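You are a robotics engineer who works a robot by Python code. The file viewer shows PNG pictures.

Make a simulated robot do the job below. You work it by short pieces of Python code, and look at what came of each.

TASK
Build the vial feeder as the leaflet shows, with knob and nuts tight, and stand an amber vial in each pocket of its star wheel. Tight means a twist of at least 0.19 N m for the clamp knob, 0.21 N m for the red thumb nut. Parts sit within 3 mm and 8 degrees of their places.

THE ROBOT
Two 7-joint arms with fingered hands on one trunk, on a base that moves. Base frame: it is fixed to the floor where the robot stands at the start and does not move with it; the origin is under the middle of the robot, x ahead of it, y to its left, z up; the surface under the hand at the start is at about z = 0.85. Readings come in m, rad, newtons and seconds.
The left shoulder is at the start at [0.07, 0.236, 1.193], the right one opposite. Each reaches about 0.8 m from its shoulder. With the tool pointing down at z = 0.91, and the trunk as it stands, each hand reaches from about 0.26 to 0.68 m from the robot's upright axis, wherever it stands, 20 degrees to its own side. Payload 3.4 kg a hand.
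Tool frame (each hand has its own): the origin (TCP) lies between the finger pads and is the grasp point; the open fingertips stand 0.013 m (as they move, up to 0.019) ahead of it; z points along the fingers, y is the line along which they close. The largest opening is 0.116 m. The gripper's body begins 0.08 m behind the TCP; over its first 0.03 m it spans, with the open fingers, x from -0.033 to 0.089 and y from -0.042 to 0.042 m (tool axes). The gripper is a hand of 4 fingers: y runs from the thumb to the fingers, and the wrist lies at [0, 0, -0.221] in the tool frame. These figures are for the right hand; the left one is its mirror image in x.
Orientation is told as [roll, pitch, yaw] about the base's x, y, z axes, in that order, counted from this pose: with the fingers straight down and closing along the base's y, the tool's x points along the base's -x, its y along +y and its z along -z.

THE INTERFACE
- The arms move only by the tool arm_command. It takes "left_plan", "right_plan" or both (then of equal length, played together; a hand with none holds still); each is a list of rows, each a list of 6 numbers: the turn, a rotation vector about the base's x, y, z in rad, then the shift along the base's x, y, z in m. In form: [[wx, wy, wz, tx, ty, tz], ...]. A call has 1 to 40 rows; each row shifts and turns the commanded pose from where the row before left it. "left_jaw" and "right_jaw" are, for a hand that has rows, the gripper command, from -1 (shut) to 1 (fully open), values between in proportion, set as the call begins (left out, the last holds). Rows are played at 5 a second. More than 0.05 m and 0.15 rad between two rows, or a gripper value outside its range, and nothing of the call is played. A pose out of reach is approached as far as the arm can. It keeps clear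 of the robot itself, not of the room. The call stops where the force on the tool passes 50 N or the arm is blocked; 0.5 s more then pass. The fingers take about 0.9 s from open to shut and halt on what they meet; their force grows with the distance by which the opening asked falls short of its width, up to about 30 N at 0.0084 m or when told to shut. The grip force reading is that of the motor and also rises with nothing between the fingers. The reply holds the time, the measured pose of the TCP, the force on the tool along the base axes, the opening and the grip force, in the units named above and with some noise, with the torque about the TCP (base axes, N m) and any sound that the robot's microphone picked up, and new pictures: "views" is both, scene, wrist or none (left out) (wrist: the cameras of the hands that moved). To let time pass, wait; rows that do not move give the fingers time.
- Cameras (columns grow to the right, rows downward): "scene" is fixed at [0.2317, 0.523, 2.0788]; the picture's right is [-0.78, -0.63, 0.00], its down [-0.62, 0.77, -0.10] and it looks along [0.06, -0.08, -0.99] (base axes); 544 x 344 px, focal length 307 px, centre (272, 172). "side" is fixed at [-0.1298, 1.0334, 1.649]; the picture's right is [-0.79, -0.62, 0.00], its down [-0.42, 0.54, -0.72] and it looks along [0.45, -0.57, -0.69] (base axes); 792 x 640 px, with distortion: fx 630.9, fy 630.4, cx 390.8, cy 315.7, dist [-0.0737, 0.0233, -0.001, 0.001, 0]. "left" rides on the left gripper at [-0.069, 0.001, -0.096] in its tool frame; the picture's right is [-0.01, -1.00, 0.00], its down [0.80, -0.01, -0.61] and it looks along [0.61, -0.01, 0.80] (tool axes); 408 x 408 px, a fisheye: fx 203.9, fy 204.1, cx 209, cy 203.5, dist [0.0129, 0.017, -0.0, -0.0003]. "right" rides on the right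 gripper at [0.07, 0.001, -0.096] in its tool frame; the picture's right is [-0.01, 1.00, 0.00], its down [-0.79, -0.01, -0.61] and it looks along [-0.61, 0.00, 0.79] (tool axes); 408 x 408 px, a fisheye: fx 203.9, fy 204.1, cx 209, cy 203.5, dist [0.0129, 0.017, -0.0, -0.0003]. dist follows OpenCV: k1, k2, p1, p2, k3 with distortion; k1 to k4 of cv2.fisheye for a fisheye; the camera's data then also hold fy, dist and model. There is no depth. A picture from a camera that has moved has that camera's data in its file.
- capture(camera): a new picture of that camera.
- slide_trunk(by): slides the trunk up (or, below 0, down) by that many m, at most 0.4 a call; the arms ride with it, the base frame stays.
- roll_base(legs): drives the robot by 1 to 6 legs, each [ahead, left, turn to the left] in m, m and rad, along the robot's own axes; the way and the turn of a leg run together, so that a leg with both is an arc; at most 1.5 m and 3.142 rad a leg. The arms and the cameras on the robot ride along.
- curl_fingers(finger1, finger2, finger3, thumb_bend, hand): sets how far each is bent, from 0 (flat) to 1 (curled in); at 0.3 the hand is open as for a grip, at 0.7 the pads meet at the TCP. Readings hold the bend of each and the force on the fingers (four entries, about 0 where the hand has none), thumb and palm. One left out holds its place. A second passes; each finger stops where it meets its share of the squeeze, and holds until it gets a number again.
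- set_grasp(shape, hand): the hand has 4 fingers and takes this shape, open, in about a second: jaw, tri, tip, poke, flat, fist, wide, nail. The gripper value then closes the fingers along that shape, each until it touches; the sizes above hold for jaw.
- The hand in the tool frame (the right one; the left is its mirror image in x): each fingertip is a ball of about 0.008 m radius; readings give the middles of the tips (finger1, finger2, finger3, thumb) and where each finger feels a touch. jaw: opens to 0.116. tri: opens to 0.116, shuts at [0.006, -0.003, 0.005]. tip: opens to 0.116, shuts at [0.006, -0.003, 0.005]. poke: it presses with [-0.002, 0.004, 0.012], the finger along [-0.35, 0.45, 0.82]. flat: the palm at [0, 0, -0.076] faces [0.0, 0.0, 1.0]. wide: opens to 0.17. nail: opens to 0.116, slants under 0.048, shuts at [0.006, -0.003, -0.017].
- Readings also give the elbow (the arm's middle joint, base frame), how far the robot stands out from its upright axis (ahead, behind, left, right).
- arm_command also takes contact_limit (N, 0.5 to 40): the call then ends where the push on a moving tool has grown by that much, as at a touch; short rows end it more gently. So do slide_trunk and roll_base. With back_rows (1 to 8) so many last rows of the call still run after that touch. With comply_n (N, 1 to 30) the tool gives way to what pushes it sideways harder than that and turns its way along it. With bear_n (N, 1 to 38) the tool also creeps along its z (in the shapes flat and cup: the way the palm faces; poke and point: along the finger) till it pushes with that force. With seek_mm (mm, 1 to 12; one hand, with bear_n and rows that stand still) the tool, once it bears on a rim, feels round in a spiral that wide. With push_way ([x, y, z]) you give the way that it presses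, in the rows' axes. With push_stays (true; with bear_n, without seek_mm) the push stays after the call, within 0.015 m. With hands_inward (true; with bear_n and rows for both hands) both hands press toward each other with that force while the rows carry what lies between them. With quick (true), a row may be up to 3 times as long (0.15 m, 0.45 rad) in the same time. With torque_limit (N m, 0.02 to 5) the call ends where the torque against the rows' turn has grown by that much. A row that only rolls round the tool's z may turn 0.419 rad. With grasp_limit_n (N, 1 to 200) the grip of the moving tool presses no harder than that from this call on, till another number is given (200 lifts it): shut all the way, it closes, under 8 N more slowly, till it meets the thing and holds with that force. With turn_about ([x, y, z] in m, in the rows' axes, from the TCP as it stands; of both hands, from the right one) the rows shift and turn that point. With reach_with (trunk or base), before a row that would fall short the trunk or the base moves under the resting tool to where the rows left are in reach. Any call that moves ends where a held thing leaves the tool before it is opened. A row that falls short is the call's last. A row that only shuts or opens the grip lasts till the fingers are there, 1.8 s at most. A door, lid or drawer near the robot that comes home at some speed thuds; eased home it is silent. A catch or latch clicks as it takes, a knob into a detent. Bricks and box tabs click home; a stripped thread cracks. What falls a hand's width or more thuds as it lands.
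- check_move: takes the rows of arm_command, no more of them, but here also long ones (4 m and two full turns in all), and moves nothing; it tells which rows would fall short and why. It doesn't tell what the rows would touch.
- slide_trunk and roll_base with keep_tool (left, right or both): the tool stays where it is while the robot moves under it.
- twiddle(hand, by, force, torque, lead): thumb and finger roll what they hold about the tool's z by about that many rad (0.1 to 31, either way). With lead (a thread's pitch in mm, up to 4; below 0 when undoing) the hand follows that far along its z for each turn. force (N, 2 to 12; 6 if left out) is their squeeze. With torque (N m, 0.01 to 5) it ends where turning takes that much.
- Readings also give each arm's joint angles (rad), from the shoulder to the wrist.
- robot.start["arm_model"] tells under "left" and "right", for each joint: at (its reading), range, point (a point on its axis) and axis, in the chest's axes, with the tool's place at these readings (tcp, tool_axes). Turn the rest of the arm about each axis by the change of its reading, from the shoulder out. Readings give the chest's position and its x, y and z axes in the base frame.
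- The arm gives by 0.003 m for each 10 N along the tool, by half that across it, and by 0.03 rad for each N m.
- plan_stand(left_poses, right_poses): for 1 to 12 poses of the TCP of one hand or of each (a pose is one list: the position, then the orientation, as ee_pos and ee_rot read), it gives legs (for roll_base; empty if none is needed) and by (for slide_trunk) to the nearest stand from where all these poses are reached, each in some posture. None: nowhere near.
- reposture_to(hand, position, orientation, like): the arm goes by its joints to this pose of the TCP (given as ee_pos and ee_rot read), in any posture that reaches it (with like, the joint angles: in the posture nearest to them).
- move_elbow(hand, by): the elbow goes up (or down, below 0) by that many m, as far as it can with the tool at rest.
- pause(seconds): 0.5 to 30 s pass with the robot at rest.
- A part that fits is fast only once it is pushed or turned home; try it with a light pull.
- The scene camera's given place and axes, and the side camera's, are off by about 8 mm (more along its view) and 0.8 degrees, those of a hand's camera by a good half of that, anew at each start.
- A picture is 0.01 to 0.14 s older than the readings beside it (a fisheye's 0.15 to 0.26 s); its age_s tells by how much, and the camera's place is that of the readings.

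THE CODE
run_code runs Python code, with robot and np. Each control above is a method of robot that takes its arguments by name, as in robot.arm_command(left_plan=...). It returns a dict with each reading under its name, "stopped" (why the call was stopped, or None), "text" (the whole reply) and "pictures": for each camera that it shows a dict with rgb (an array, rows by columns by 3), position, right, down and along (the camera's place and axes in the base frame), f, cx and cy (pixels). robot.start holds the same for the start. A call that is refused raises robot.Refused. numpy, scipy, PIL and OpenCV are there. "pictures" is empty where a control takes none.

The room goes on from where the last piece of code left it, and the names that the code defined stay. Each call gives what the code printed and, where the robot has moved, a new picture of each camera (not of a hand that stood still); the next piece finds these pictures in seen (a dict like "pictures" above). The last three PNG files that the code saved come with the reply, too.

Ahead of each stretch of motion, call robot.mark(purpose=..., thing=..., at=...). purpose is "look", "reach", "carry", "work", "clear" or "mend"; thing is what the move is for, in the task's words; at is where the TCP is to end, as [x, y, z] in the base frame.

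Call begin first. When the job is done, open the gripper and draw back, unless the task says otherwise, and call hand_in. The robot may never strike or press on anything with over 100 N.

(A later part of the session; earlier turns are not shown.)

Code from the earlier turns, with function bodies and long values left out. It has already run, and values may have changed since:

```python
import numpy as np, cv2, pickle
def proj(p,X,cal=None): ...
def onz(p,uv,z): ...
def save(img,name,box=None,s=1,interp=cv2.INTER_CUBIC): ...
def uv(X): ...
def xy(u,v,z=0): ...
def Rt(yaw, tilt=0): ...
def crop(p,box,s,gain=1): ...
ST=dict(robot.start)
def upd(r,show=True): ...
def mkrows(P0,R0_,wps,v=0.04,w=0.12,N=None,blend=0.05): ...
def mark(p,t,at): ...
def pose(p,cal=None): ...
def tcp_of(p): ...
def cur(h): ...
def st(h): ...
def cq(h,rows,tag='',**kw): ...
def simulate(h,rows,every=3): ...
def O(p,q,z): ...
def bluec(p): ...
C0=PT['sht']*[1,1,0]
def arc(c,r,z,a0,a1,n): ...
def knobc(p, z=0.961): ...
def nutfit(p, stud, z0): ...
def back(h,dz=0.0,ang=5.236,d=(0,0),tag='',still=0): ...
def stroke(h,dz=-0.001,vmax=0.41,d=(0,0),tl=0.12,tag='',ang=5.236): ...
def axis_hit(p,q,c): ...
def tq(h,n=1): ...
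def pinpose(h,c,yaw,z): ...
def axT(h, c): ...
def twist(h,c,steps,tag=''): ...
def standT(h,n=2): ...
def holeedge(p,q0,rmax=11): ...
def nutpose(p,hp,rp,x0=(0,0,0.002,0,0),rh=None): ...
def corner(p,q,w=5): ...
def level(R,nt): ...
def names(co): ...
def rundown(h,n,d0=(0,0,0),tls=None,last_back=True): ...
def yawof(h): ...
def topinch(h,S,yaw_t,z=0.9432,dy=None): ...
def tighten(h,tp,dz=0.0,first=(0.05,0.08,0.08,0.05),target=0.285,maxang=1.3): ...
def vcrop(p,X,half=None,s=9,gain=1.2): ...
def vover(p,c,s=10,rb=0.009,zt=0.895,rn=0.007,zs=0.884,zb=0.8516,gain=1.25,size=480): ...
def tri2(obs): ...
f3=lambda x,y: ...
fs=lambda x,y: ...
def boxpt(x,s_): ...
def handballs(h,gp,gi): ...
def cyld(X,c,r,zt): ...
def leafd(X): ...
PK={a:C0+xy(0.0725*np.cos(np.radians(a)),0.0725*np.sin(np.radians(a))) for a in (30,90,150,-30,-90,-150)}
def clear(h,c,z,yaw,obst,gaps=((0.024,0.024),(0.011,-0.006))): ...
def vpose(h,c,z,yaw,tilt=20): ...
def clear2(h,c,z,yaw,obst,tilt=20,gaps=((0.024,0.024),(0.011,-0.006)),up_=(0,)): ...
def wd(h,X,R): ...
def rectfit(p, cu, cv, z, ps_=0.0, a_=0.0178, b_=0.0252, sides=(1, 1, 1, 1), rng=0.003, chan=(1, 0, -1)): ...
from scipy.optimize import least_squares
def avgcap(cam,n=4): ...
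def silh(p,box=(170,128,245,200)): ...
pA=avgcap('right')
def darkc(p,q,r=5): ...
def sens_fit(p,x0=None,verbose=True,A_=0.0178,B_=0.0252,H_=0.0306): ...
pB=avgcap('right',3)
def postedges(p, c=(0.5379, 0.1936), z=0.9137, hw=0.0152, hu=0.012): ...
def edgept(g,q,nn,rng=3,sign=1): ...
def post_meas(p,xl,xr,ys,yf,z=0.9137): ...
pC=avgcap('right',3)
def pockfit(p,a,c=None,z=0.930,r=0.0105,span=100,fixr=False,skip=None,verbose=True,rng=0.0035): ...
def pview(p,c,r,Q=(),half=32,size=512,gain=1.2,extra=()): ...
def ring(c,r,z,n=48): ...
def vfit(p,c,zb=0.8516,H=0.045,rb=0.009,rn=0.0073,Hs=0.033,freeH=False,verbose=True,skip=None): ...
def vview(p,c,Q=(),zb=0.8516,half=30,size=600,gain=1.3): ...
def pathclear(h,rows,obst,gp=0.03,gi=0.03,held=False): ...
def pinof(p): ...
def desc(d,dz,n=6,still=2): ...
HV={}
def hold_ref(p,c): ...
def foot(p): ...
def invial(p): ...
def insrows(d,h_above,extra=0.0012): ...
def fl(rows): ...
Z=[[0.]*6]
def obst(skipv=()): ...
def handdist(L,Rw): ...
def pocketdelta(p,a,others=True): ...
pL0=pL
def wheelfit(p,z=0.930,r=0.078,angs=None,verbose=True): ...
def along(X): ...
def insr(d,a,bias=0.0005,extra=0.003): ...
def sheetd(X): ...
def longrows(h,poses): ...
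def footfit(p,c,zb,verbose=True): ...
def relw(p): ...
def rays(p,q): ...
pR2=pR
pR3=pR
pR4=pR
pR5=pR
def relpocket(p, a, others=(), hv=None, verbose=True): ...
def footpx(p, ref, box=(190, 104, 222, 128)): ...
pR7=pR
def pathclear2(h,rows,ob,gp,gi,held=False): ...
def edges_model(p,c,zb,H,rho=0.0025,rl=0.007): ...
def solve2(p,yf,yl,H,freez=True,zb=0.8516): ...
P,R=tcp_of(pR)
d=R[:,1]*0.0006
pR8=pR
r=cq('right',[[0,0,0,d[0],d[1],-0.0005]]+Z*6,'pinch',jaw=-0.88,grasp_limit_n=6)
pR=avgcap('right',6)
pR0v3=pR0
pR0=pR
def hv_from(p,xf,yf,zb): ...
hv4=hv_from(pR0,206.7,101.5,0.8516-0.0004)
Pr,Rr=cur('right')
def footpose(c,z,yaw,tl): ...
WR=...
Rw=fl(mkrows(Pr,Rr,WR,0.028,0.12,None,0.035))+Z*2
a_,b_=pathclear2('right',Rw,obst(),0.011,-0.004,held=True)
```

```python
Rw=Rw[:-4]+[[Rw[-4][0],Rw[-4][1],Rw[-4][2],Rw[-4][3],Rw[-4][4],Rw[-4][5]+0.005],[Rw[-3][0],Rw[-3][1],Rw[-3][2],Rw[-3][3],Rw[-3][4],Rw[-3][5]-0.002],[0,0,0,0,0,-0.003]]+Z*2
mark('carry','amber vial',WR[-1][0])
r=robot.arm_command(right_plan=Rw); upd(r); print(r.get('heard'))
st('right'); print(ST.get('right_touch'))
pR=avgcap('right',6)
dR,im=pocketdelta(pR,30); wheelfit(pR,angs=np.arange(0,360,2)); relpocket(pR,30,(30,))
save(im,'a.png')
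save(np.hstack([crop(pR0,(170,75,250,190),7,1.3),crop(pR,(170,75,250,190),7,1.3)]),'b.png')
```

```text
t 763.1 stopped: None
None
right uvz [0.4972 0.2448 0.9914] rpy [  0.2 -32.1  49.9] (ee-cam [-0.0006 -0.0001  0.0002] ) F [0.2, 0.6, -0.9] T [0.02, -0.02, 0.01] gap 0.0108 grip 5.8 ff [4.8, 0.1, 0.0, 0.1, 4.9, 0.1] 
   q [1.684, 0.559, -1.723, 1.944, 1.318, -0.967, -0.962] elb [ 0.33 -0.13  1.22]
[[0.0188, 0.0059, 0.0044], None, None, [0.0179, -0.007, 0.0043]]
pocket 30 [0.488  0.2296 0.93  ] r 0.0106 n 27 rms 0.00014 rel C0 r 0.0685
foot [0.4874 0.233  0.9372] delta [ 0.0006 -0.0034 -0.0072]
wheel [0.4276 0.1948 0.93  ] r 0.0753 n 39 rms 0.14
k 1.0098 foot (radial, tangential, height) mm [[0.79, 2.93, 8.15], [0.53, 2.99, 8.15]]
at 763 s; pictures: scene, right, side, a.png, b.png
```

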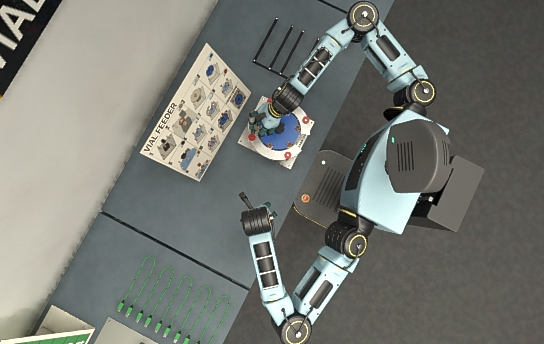

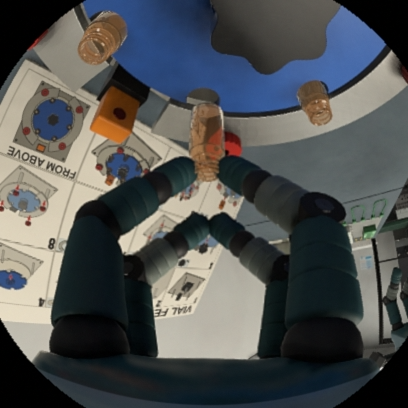

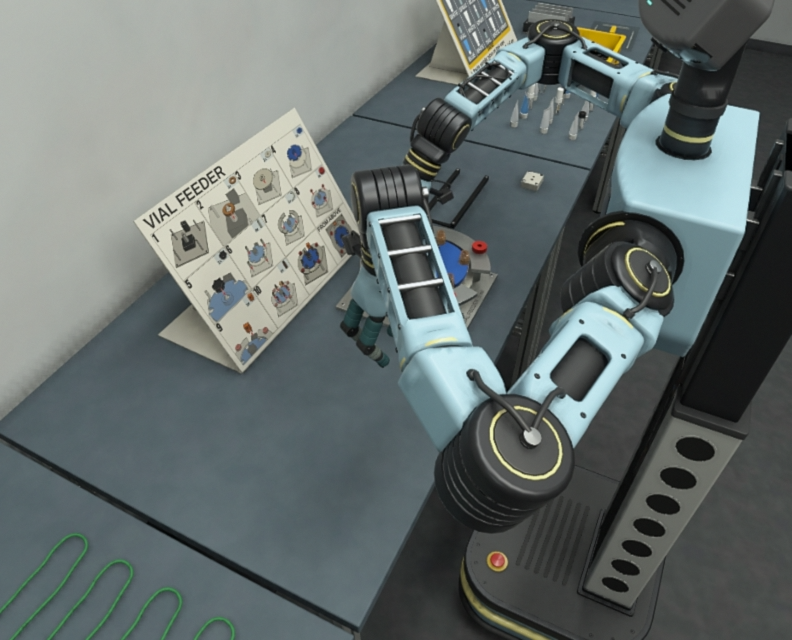

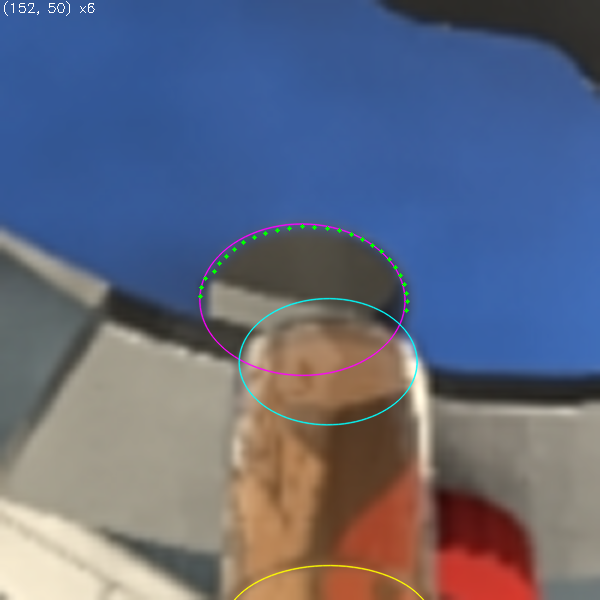

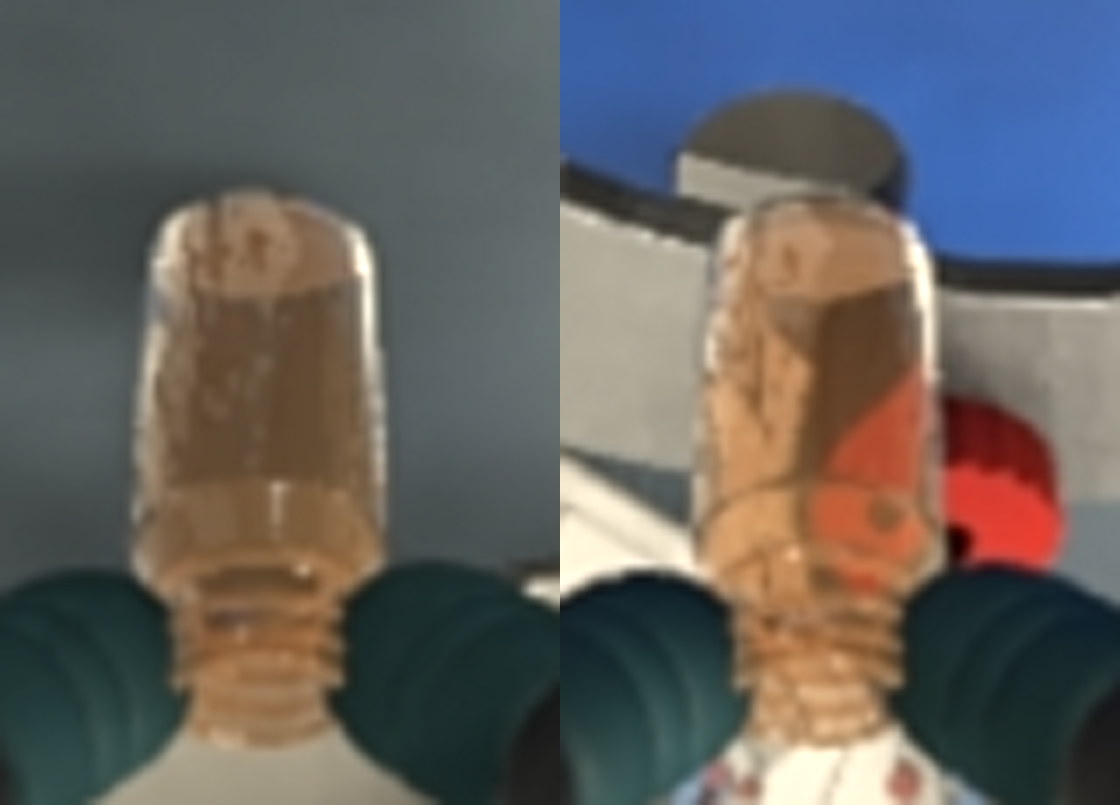

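```python
er=xy(np.cos(np.radians(30)),np.sin(np.radians(30))); et=np.cross([0,0,1],er)
d=-0.0008*er-0.00295*et
mark('carry','amber vial',tcp_of(pR)[0]+d+[0,0,-0.033])
r=cq('right',[[0,0,0,d[0]*0.6,d[1]*0.6,-0.002],[0,0,0,d[0]*0.4,d[1]*0.4,-0.003],[0,0,0,0,0,-0.0015]]+Z*2,'centre'); print(ST.get('right_touch'))
pR9=pR; pR=avgcap('right',8); off=relpocket(pR,30)
cw,rw,_=wheelfit(pR,angs=np.arange(0,360,2)); k=0.07605/rw; pkc=cw+(PK[30]-C0*[1,1,0])/k
pockfit(pR,30,r=0.0106/k,fixr=True,skip=invial(pR)); print(uv(pkc))
bx=(180,85,234,139); ims=[]
for p in (pR9,pR):
    im=crop(p,bx,12,1.3); f=foot(p)
    for a_ in proj(p,ring(f,0.009,f[2],90)): cv2.circle(im,(int((a_[0]+0.5-bx[0])*12),int((a_[1]+0.5-bx[1])*12)),1,(0,255,255),-1)
    ims.append(im)
for a_ in proj(pR,ring(pkc,0.0106/k,0.930,90)): cv2.circle(ims[1],(int((a_[0]+0.5-bx[0])*12),int((a_[1]+0.5-bx[1])*12)),1,(255,0,255),-1)
save(np.hstack(ims),'a.png')
```

```text
centre t 764.2 stop  z 0.9846 q7 -0.967 F [0.4, 0.0, -0.3] T [-0.03, -0.04, 0.02] gap 0.0108 grip 5.9 ff [4.7, 0.1, 0.1, 0.1, 4.8, 0.1] 
[[0.0192, 0.0064, 0.0041], None, None, [0.018, -0.0067, 0.0041]]
k 0.9977 foot (radial, tangential, height) mm [[0.47, 0.16, 1.92]]
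wheel [0.4269 0.1951 0.93  ] r 0.0762 n 39 rms 0.16
pocket 30 [0.4879 0.2304 0.93  ] r 0.0106 n 26 rms 0.00017 rel C0 r 0.0688
[0.4876 0.2302 0.93  ]
at 764 s; pictures: scene, right, side, a.png
```

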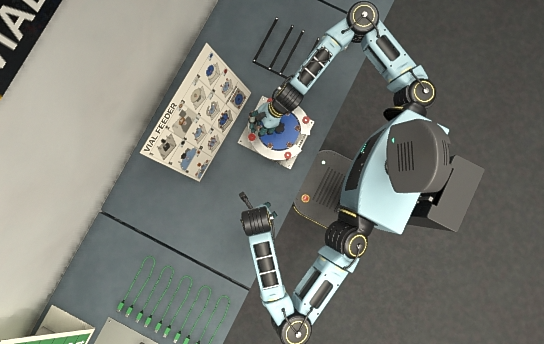

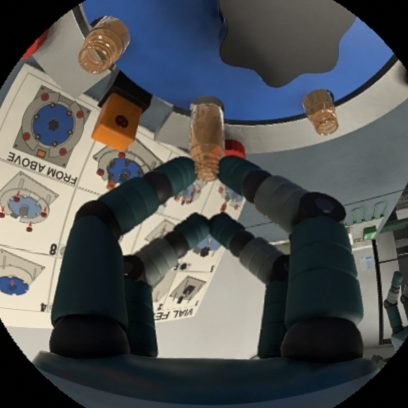

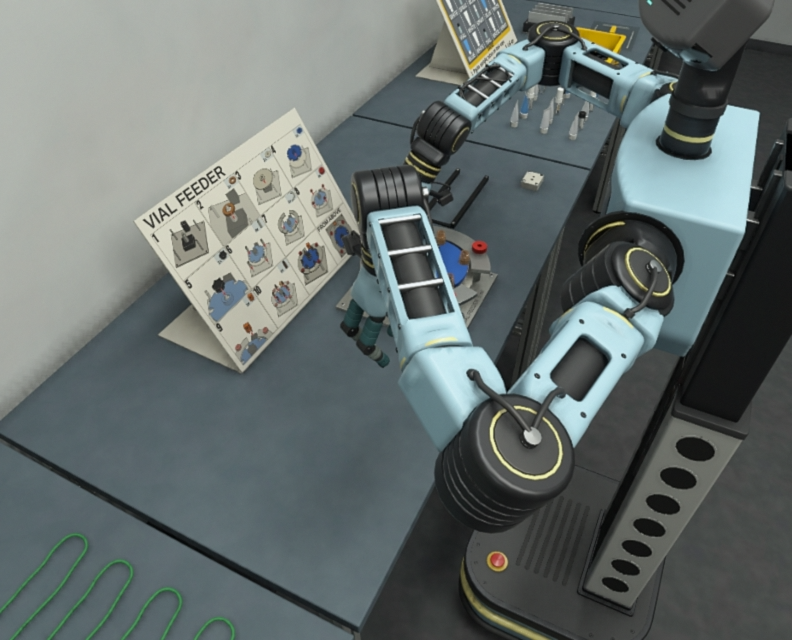

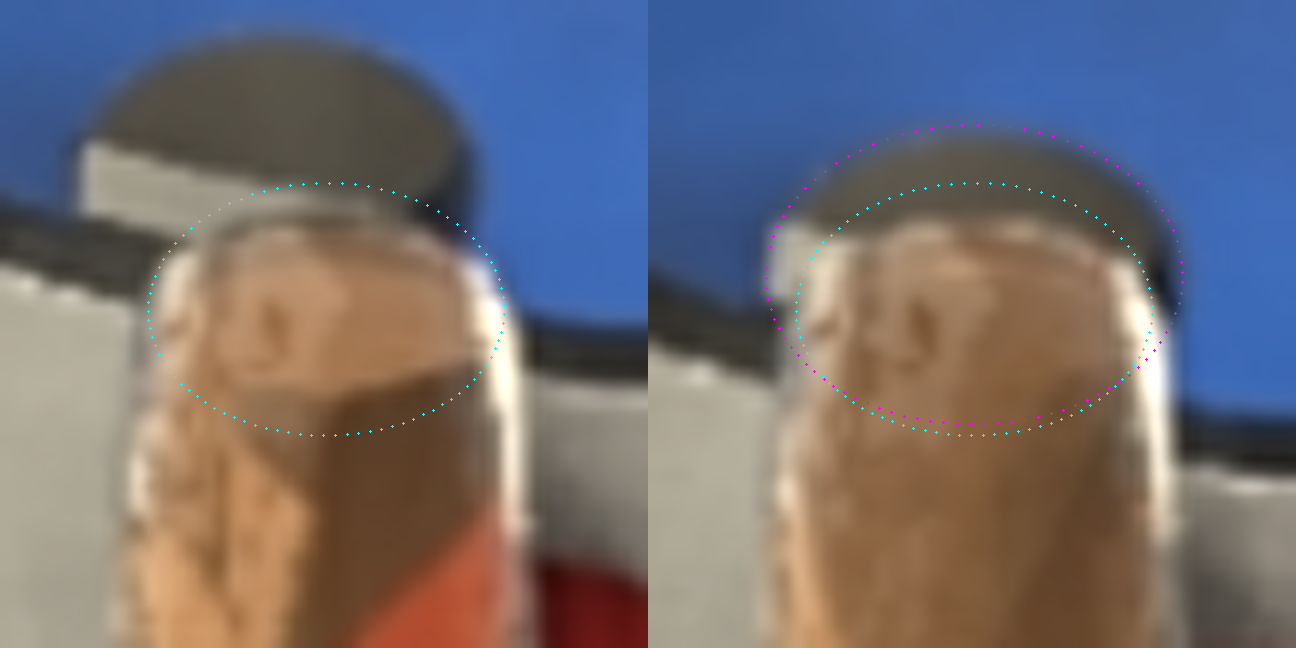

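```python
d=0.0008*xy(np.cos(np.radians(228)),np.sin(np.radians(228)))
Rw=[[0,0,0,d[0],d[1],-0.0008]]+[[0,0,0,0,0,-s] for s in [0.0012]*10+[0.002,0.003,0.003,0.002,0.0015]+[0.001]*6]+Z*2
print(np.sum(Rw,0))
r=cq('right',Rw,'insert',contact_limit=2); print(r.get('right_mean force'),ST.get('right_touch'))
pR10=pR; pR=avgcap('right',4); relpocket(pR,30); st('right')
save(np.hstack([crop(pR10,(170,85,250,195),7,1.3),crop(pR,(170,85,250,195),7,1.3)]),'a.png')
```

```text
[ 0.      0.      0.     -0.0004 -0.0007 -0.0303]
insert t 766.9 stop stopped in row 11 (right hand): the force on the tool changed by as mu z 0.9747 q7 -0.96 F [0.3, -0.3, 0.9] T [0.0, -0.03, 0.01] gap 0.0108 grip 5.6 ff [4.9, 0.1, 0.1, 0.0, 5.0, 0.1] 
   {'stopped in row 11 (right hand)': "the force on the tool changed by as much as was asked; the commanded pose now lies on the row's line, as far along as the tool got"}
None [[0.0185, 0.0056, 0.0038], None, None, [0.018, -0.0073, 0.0038]]
k 1.0054 foot (radial, tangential, height) mm [[1.28, 0.59, -8.35]]
right uvz [0.4979 0.2432 0.9754] rpy [  0.2 -32.   50. ] (ee-cam [-0.001  -0.002  -0.0007] ) F [0.3, -0.3, 0.9] T [0.0, -0.03, 0.01] gap 0.0108 grip 5.6 ff [4.9, 0.1, 0.1, 0.0, 5.0, 0.1] 
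   q [1.653, 0.565, -1.74, 1.941, 1.279, -0.946, -0.96] elb [ 0.33 -0.14  1.21]
at 767 s; pictures: scene, right, side, a.png
```

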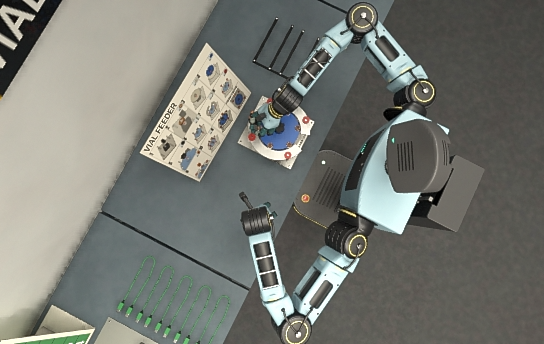

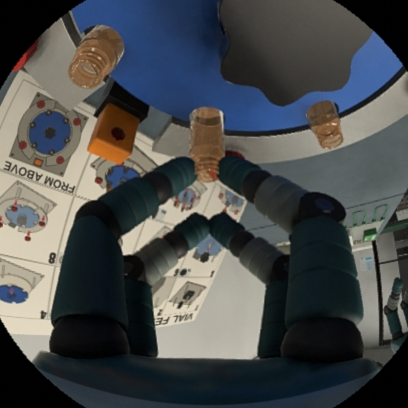

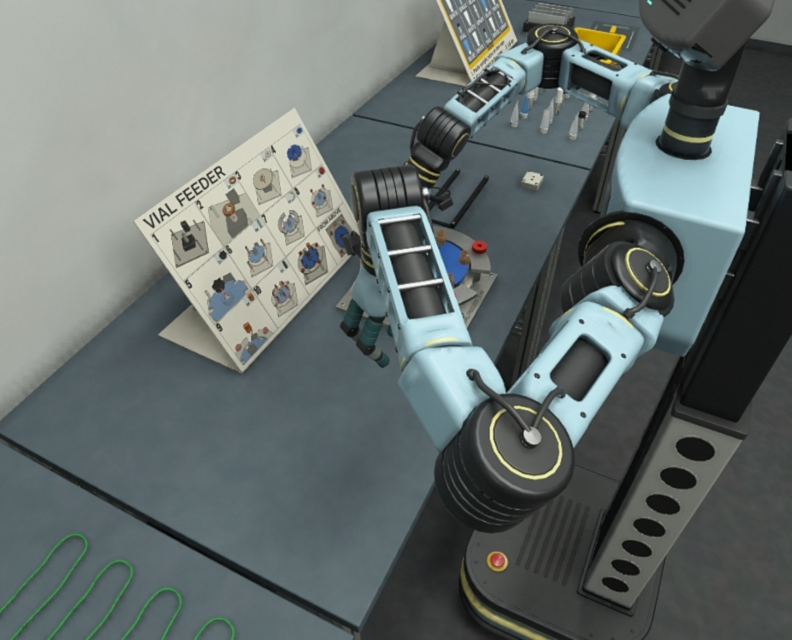

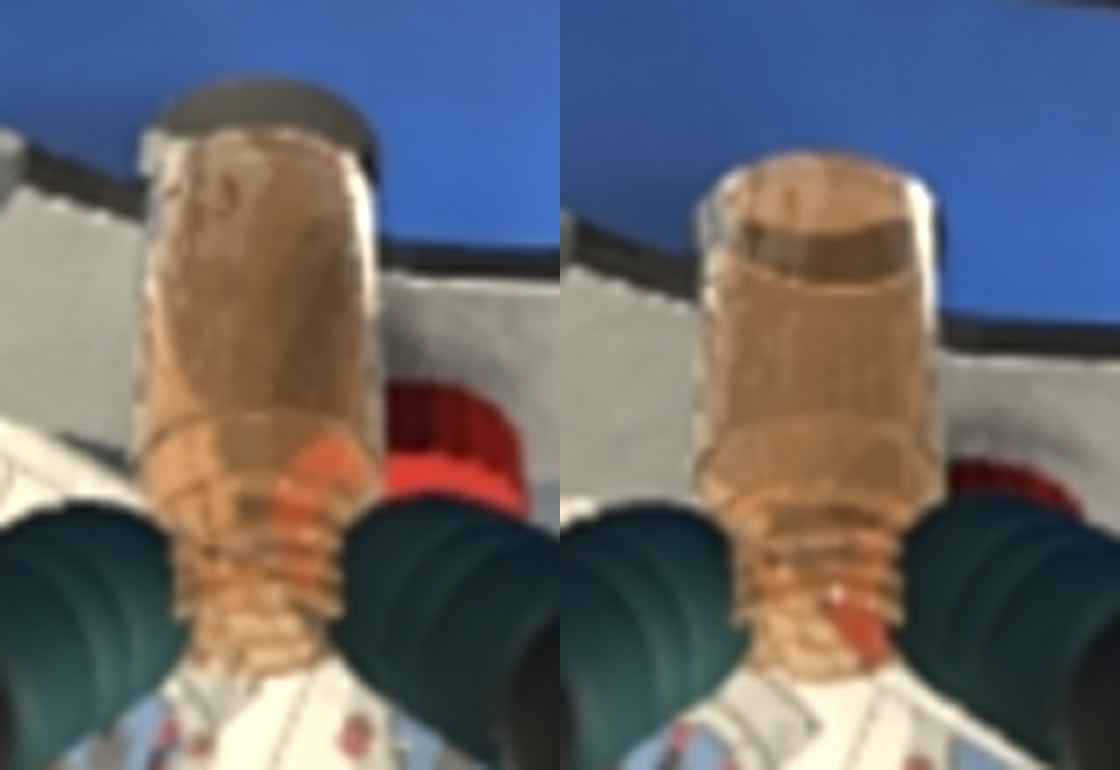

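```python
d=-0.0024*er-0.0006*et
mark('mend','amber vial',tcp_of(pR)[0]+d+[0,0,0.0025])
r=cq('right',[[0,0,0,0,0,0.0027],[0,0,0,d[0],d[1],0.0],[0]*6],'ease')
Rw=[[0,0,0,0,0,-s] for s in [0.0012]*5+[0.002,0.003,0.003,0.002,0.0015]+[0.001]*5]+Z*2
mark('carry','amber vial',tcp_of(pR)[0]+d+[0,0,-0.017])
r=cq('right',Rw,'insert',contact_limit=2); print(r.get('right_mean force'),ST.get('right_touch'))
pR11=pR; pR=avgcap('right',4); relpocket(pR,30); st('right')
save(np.hstack([crop(pR11,(170,85,250,195),7,1.3),crop(pR,(170,85,250,195),7,1.3)]),'a.png')
```

```text
ease t 767.7 stop  z 0.9788 q7 -0.955 F [-0.1, -0.7, -1.1] T [0.0, 0.01, -0.02] gap 0.0108 grip 6.1 ff [4.8, 0.0, 0.0, 0.0, 4.9, 0.0] 
insert t 769.1 stop stopped in row 4 (right hand): the force on the tool changed by as muc z 0.9758 q7 -0.958 F [1.6, 0.6, 0.4] T [0.01, -0.02, -0.01] gap 0.0108 grip 5.9 ff [5.0, 0.1, 0.0, 0.0, 5.1, 0.0] 
   {'stopped in row 4 (right hand)': "the force on the tool changed by as much as was asked; the commanded pose now lies on the row's line, as far along as the tool got"}
None [[0.0197, 0.0055, 0.0045], None, None, [0.0177, -0.0066, 0.0046]]
k 0.9944 foot (radial, tangential, height) mm [[-0.82, -0.03, -7.69]]
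right uvz [0.497  0.2389 0.977 ] rpy [  0.2 -32.   50. ] (ee-cam [-0.0016  0.0007 -0.0012] ) F [1.6, 0.6, 0.4] T [0.01, -0.02, -0.01] gap 0.0108 grip 5.9 ff [5.0, 0.1, 0.0, 0.0, 5.1, 0.0] 
   q [1.651, 0.574, -1.738, 1.951, 1.278, -0.948, -0.958] elb [ 0.33 -0.14  1.2 ]
at 769 s; pictures: scene, side, a.png
```

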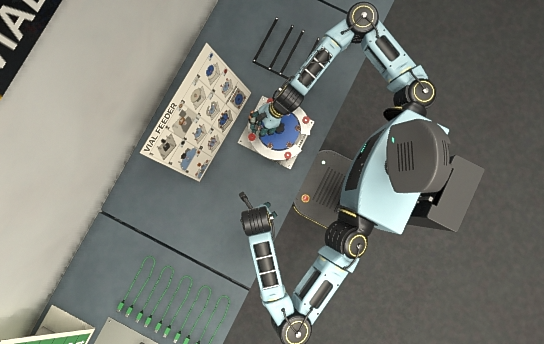

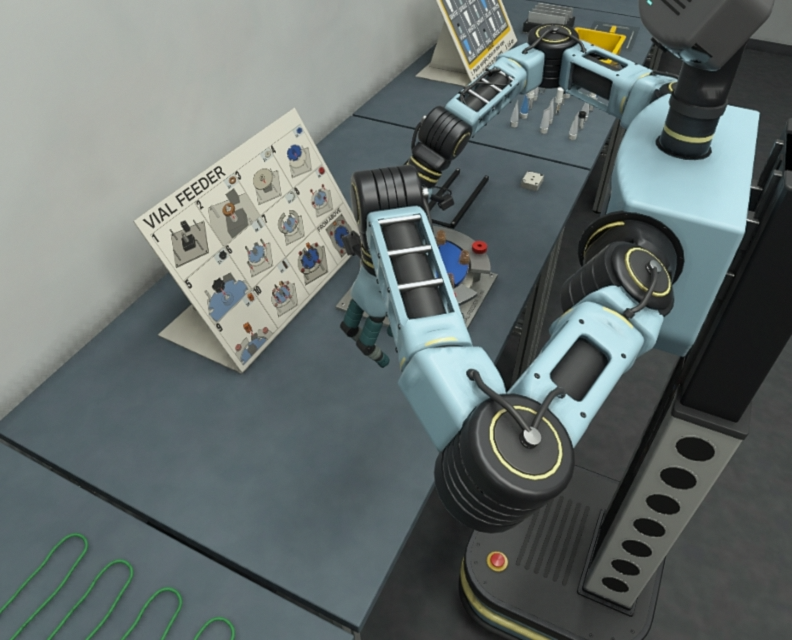

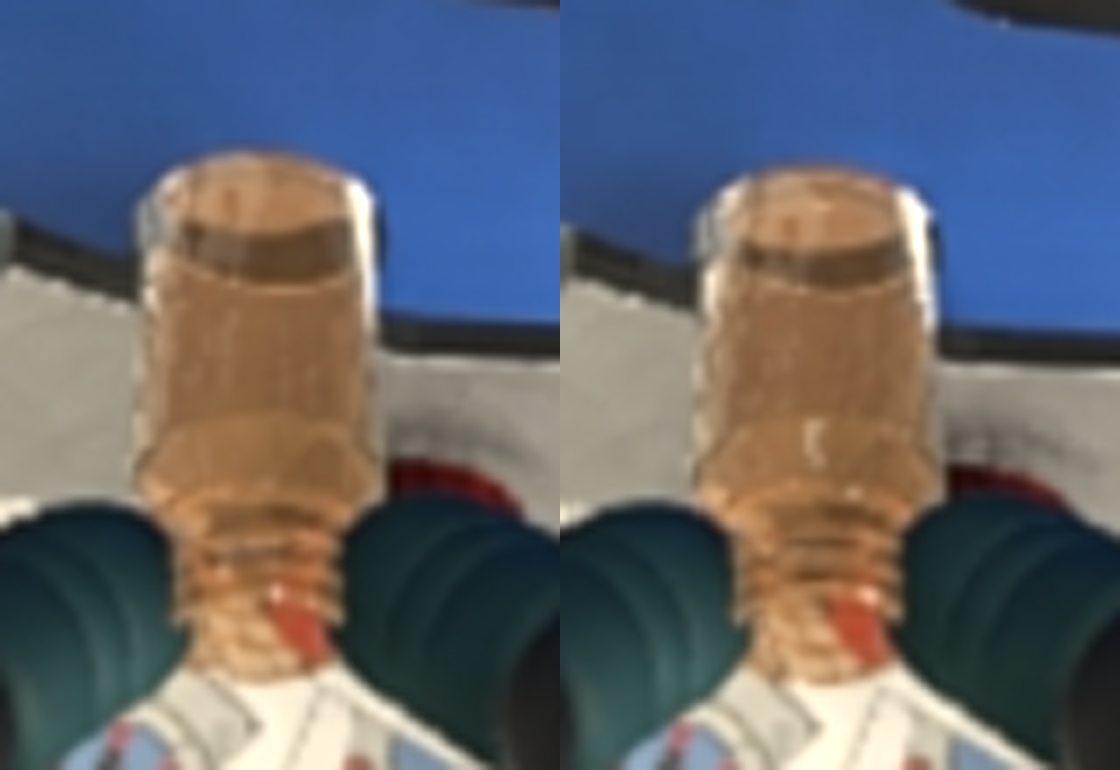

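```python
d=-0.0015*er
mark('mend','amber vial',tcp_of(pR)[0]+d+[0,0,0.003])
r=cq('right',[[0,0,0,0,0,0.003],[0]*6,[0,0,0,d[0],d[1],0.0],[0]*6,[0]*6],'ease'); print(r.get('right_mean force'))
pR12=pR; pR=avgcap('right',6); relpocket(pR,30)
save(np.hstack([crop(p,(180,90,234,190),8,1.3) for p in (pR10,pR11,pR12,pR)]),'a.png')
```

```text
ease t 770.3 stop  z 0.9794 q7 -0.956 F [0.1, 0.5, -0.1] T [-0.01, 0.01, 0.0] gap 0.0103 grip 5.8 ff [4.6, 0.0, 0.1, 0.0, 4.5, 0.0] 
[-0.05, -0.02, -0.01]
k 0.9996 foot (radial, tangential, height) mm [[-4.27, -0.71, -3.56]]
at 770 s; pictures: scene, right, side, a.png
```

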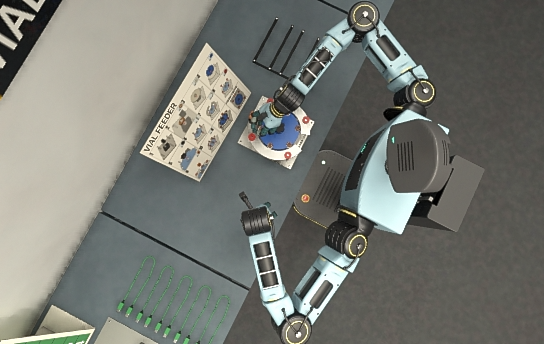

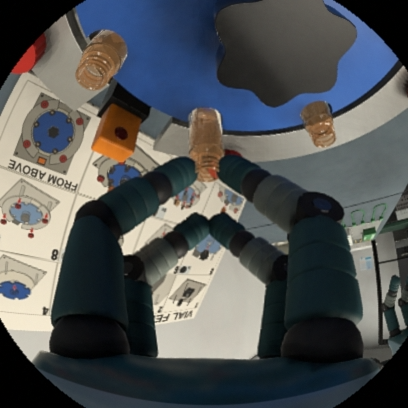

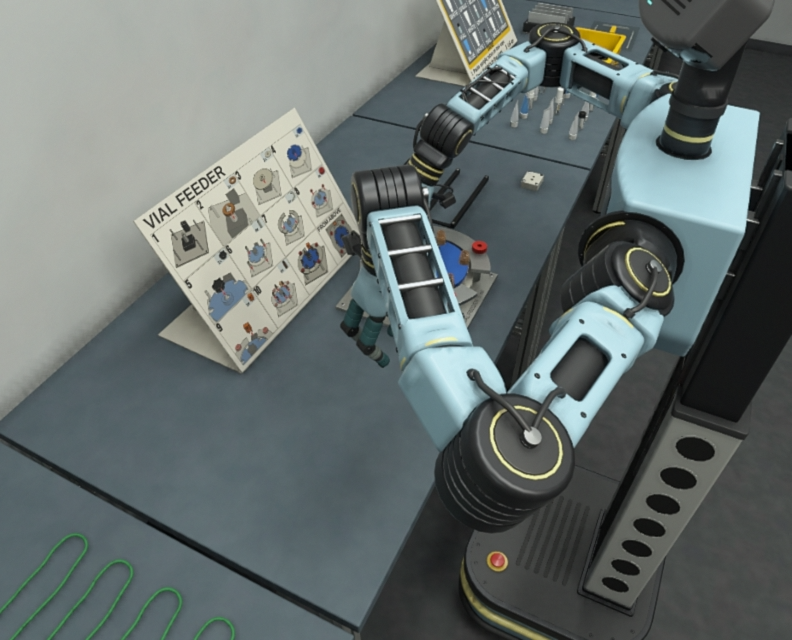

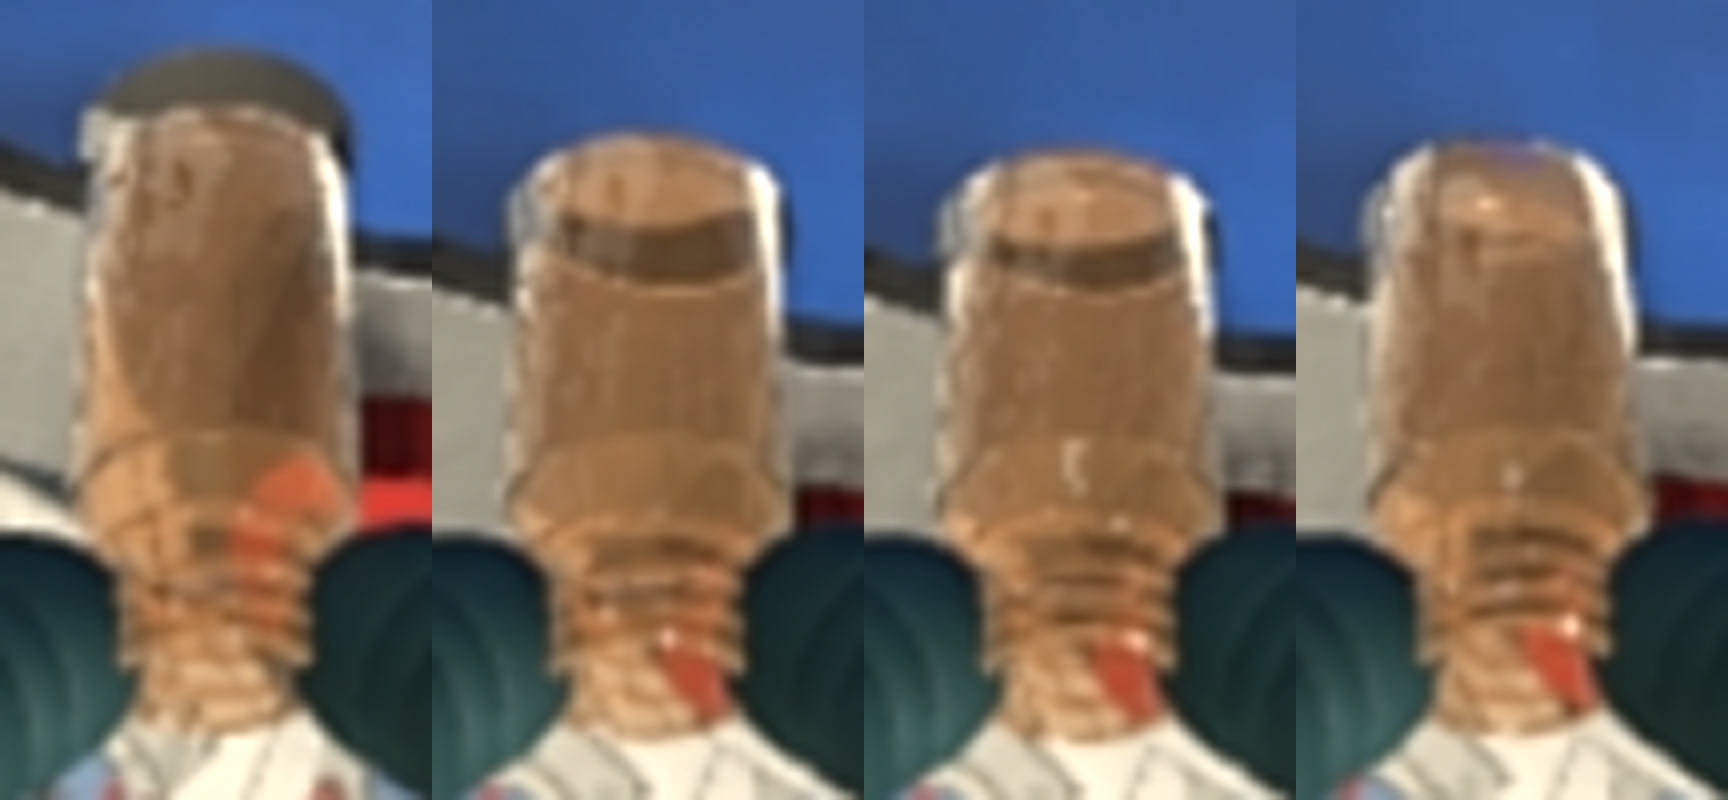

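```python
seq=[(-0.0004,0.0011)]*5+[(0,0.0012)]*2+[(0.0005,0.002),(0.0007,0.0025),(0.0007,0.0025),(0.0006,0.002),(0.0004,0.0015)]+[(0,0.001)]*6
Rw=[[0,0,0,float(er[0]*a),float(er[1]*a),-b] for a,b in seq]+Z*2; print(np.sum(Rw,0))
mark('carry','amber vial',tcp_of(pR)[0]+0.003*er+[0,0,-0.022])
r=cq('right',Rw,'insert',contact_limit=2); print(r.get('right_mean force'),ST.get('right_touch'))
pR13=pR; pR=avgcap('right',6); relpocket(pR,30)
save(np.hstack([crop(p,(180,90,234,190),8,1.3) for p in (pR12,pR13,pR)]),'a.png')
```

```text
[ 0.      0.      0.      0.0007  0.0006 -0.0244]
insert t 772.0 stop stopped in row 6 (right hand): the force on the tool changed by as muc z 0.9765 q7 -0.953 F [0.1, 0.8, 1.0] T [-0.04, 0.0, 0.01] gap 0.0109 grip 6.2 ff [5.3, 0.0, 0.0, 0.0, 5.6, 0.0] 
   {'stopped in row 6 (right hand)': "the force on the tool changed by as much as was asked; the commanded pose now lies on the row's line, as far along as the tool got"}
None [[0.0186, 0.0068, 0.0033], None, None, [0.0185, -0.0066, 0.0047]]
k 0.9822 foot (radial, tangential, height) mm [[-4.19, -0.45, -7.06]]
at 772 s; pictures: scene, side, a.png
```

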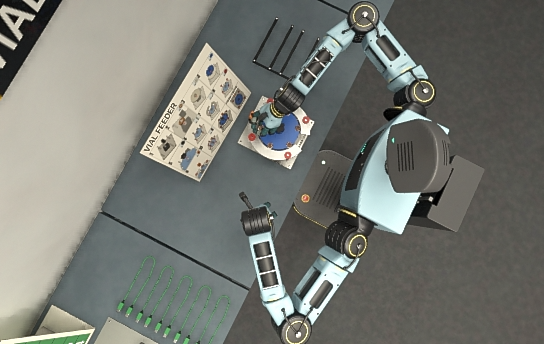

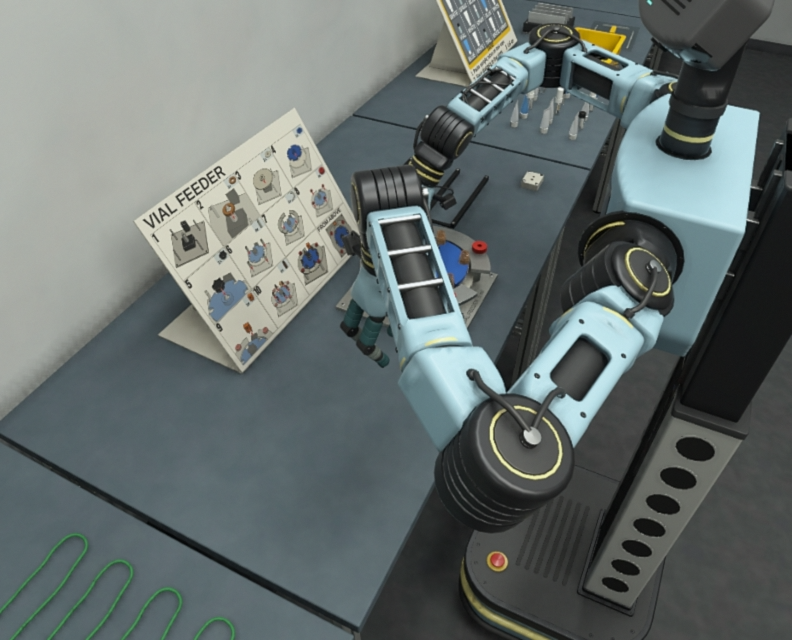

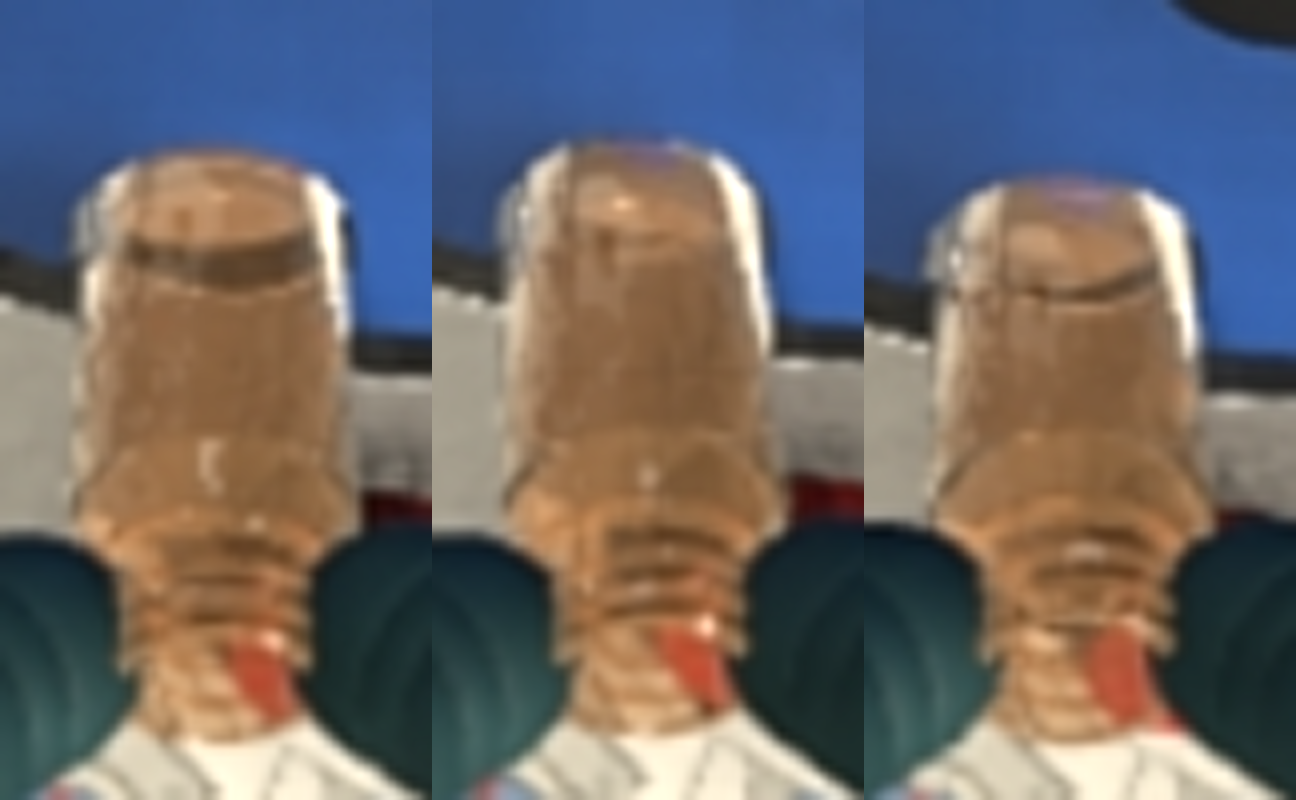

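```python
for nm,p,qs in (('pA',pA,[(90,103),(320,99)]),('pB',pB,[(81,108),(341,110)]),('pC',pC,[(69,111),(349,112)])):
    N_=np.array([uv(np.ravel(onz(p,darkc(p,q,7),0.9415))) for q in qs]); t=uv(pose(p)[1])
    kn=0.1529/np.linalg.norm(N_[0]-N_[1]); Nc=t+(N_.mean(0)-t)*kn; cen=Nc[:2]-[0.07645,0]
    K=np.array([uv(pockfit(p,a,r=0.0106,verbose=False)[0]) for a in (-30,30)]); s=np.linalg.norm(K[0]-K[1]); Km=K.mean(0)
    # scale k about the camera such that the pockets' distance from the nuts' centre matches their spacing
    k=(t[0]-cen[0])/(s*np.cos(np.radians(30))-(Km[0]-t[0]))
    print(nm,'k',round(k,4),'pitch radius',round(s*k,4),'wheel top below nut top',round(Nc[2]-(t[2]+(0.930-t[2])*k),4),'z',round(t[2]+(0.930-t[2])*k,4),'nut z',Nc[2].round(4))
def relp2(p,a,hv=None,Rw_=0.0787,pitch=0.0725):
    cw,rw,_=wheelfit(p,angs=np.arange(0,360,2),verbose=False); t=pose(p)[1]; k=Rw_/rw; c=t+(cw-t)*k
    e1=xy(np.cos(np.radians(a)),np.sin(np.radians(a))); e2=np.cross([0,0,1],e1); P,R=tcp_of(p); f=P+R@(HV['right'] if hv is None else hv); pk_=c+pitch*e1; d=f-pk_
    return np.array([d@e1,d@e2,d[2]])*1e3,pk_
hv3=np.array([0.0340,-0.0012,0.0418])
for nm,p in (('v3 stop1',pR2),('v3 stop2',pR3),('v3 lifted',pR4),('v3 stop3',pR5),('v3 before success',pR7)): print(nm,relp2(p,-30,hv3)[0].round(1))
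for nm,p in (('hover',pR9),('rim',pR10),('stop1',pR11),('stop2',pR12),('eased',pR13),('now',pR)): print('v4',nm,relp2(p,30)[0].round(1))
```

```text
pA k 1.0368 pitch radius 0.0726 wheel top below nut top 0.0163 z 0.925 nut z 0.9413
pB k 1.0364 pitch radius 0.0727 wheel top below nut top 0.0156 z 0.9257 nut z 0.9413
pC k 1.045 pitch radius 0.0727 wheel top below nut top 0.0151 z 0.9251 nut z 0.9402
v3 stop1 [-0.6  0.9 -5.4]
v3 stop2 [-3.2  1.  -3.6]
v3 lifted [-4.3  1.6  5.3]
v3 stop3 [-3.2  1.1 -0.2]
v3 before success [-3.1  1.9  4.2]
v4 hover [-2.2  2.  11.7]
v4 rim [-2.5 -0.8  5.2]
v4 stop1 [-1.6 -0.4 -5.4]
v4 stop2 [-3.8 -1.1 -4.7]
v4 eased [-7.4 -1.8 -0.4]
v4 now [-7.3 -1.5 -4.1]
at 772 s; pictures: none, as the robot has not moved
```

```python
d=0.0069*er+0.0015*et
mark('mend','amber vial',tcp_of(pR)[0]+d+[0,0,0.006])
r=cq('right',[[0,0,0,d[0]*0.2,d[1]*0.2,0.003],[0,0,0,d[0]*0.35,d[1]*0.35,0.002],[0,0,0,d[0]*0.45,d[1]*0.45,0.001]]+Z*2,'recentre'); print(r.get('right_mean force'),ST.get('right_touch'))
pR14=pR; pR=avgcap('right',8); o_,pk_=relp2(pR,30); print(o_.round(2))
bx=(180,80,234,190); ims=[]
for p in (pR10,pR):
    im=crop(p,bx,9,1.3); f=foot(p)
    for a_ in proj(p,ring(f,0.009,f[2],90)): cv2.circle(im,(int((a_[0]+0.5-bx[0])*9),int((a_[1]+0.5-bx[1])*9)),1,(0,255,255),-1)
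    pk_=relp2(p,30)[1]
    for a_ in proj(p,ring(pk_,0.011,pk_[2],90)): cv2.circle(im,(int((a_[0]+0.5-bx[0])*9),int((a_[1]+0.5-bx[1])*9)),1,(255,0,255),-1)
    ims.append(im)
save(np.hstack(ims),'a.png')
```

```text
recentre t 773.1 stop  z 0.983 q7 -0.967 F [0.8, -0.5, -0.1] T [-0.02, -0.01, -0.01] gap 0.0109 grip 6.5 ff [5.2, 0.0, 0.0, 0.0, 5.3, 0.1] 
[-0.17, 0.33, -0.39] [[0.0193, 0.0061, 0.0042], None, None, [0.0192, -0.0069, 0.0035]]
[-3.25 -1.15  2.03]
at 773 s; pictures: scene, right, side, a.png
```

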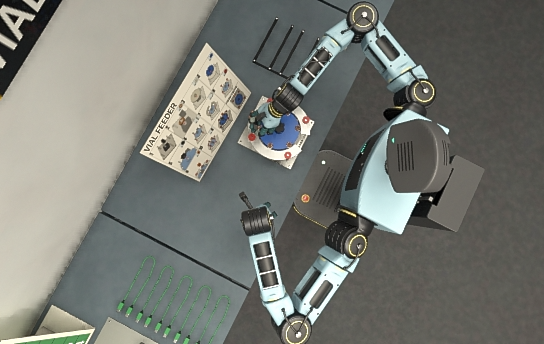

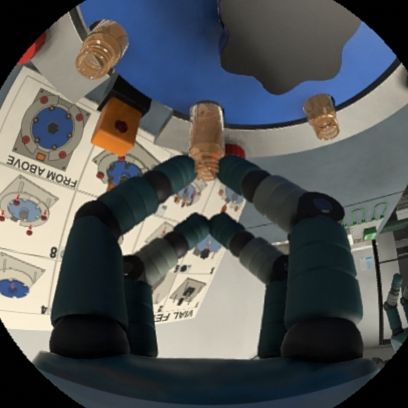

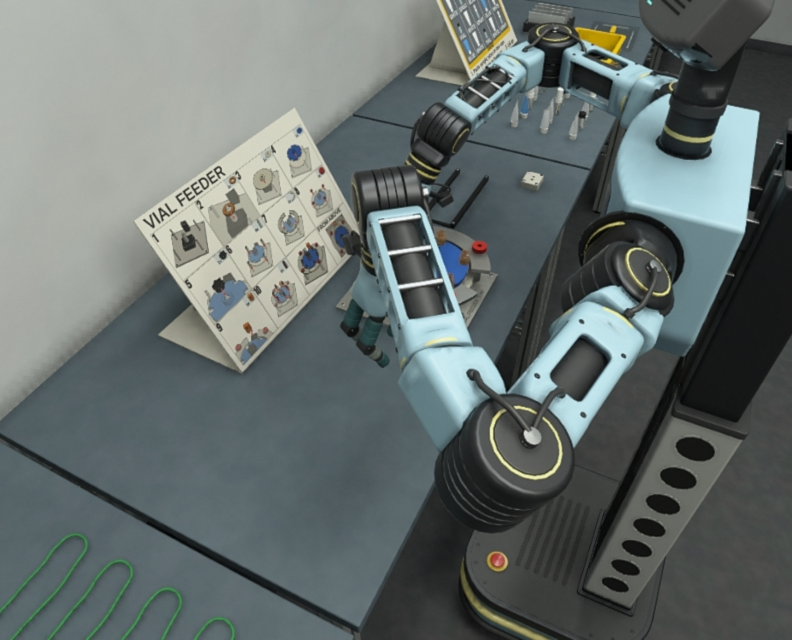

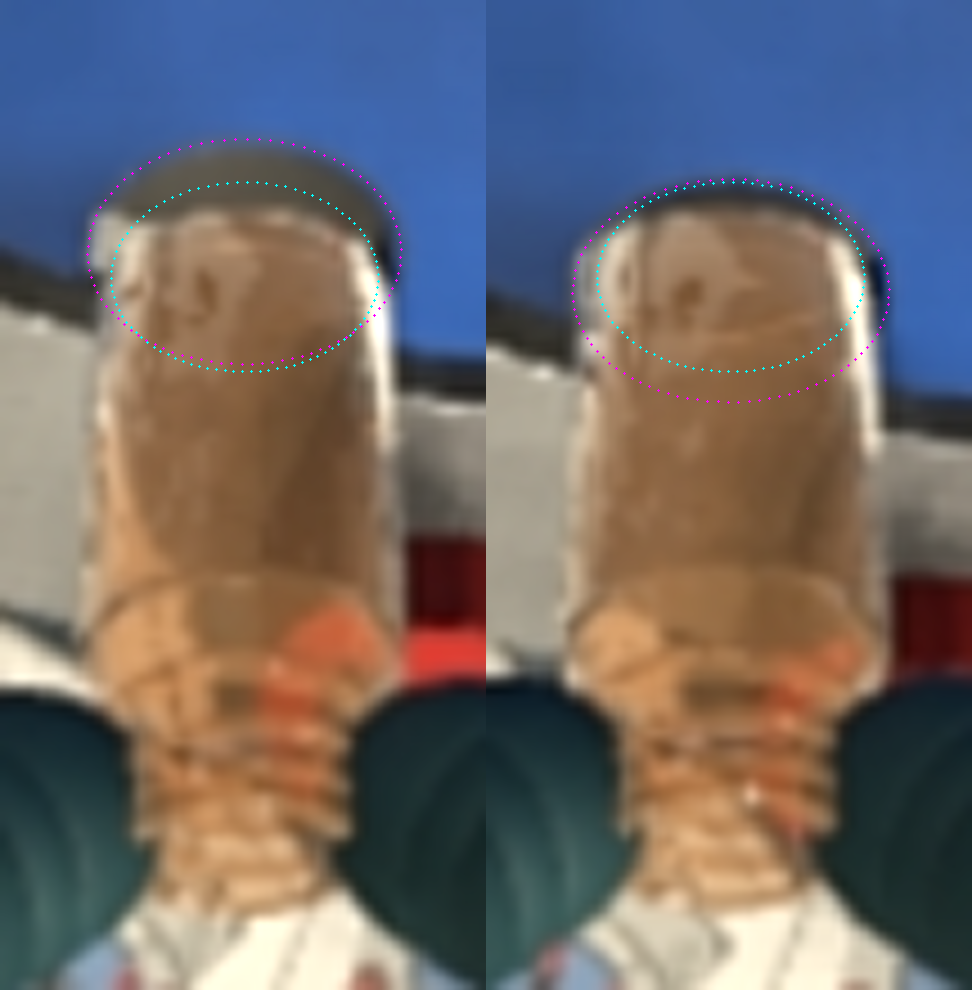

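```python
d=0.0013*xy(np.cos(np.radians(48)),np.sin(np.radians(48)))
Rw=[[0,0,0,d[0],d[1],-0.0008]]+[[0,0,0,0,0,-s] for s in [0.0012]*7+[0.002,0.003,0.003,0.002,0.0015]+[0.001]*6]+Z*2
print(np.sum(Rw,0))
mark('carry','amber vial',tcp_of(pR)[0]+d+[0,0,-0.023])
r=cq('right',Rw,'insert',contact_limit=2); print(r.get('right_mean force'),ST.get('right_touch'))
pR15=pR; pR=avgcap('right',5); print(relp2(pR,30)[0].round(2)); st('right')
save(np.hstack([crop(p,(170,85,250,195),7,1.3) for p in (pR15,pR)]),'a.png')
```

```text
[ 0.      0.      0.      0.0007  0.0011 -0.0267]
insert t 777.5 stop stopped in row 20 (right hand): the force on the tool changed by as mu z 0.958 q7 -0.949 F [0.5, 0.1, 0.8] T [0.0, 0.02, -0.02] gap 0.0094 grip 6.0 ff [5.2, 0.0, 0.0, 0.0, 5.4, 0.0] 
   {'stopped in row 20 (right hand)': "the force on the tool changed by as much as was asked; the commanded pose now lies on the row's line, as far along as the tool got"}
None [[0.0188, 0.0059, 0.0042], None, None, [0.0172, -0.0072, 0.0055]]
[ -0.58   0.49 -22.02]
right uvz [0.4991 0.2454 0.959 ] rpy [  0.1 -32.1  50. ] (ee-cam [ 0.     -0.0019 -0.001 ] ) F [0.5, 0.1, 0.8] T [0.0, 0.02, -0.02] gap 0.0094 grip 6.0 ff [5.2, 0.0, 0.0, 0.0, 5.4, 0.0] 
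   q [1.609, 0.552, -1.749, 1.925, 1.232, -0.929, -0.949] elb [ 0.33 -0.14  1.2 ]
at 778 s; pictures: scene, right, side, a.png
```

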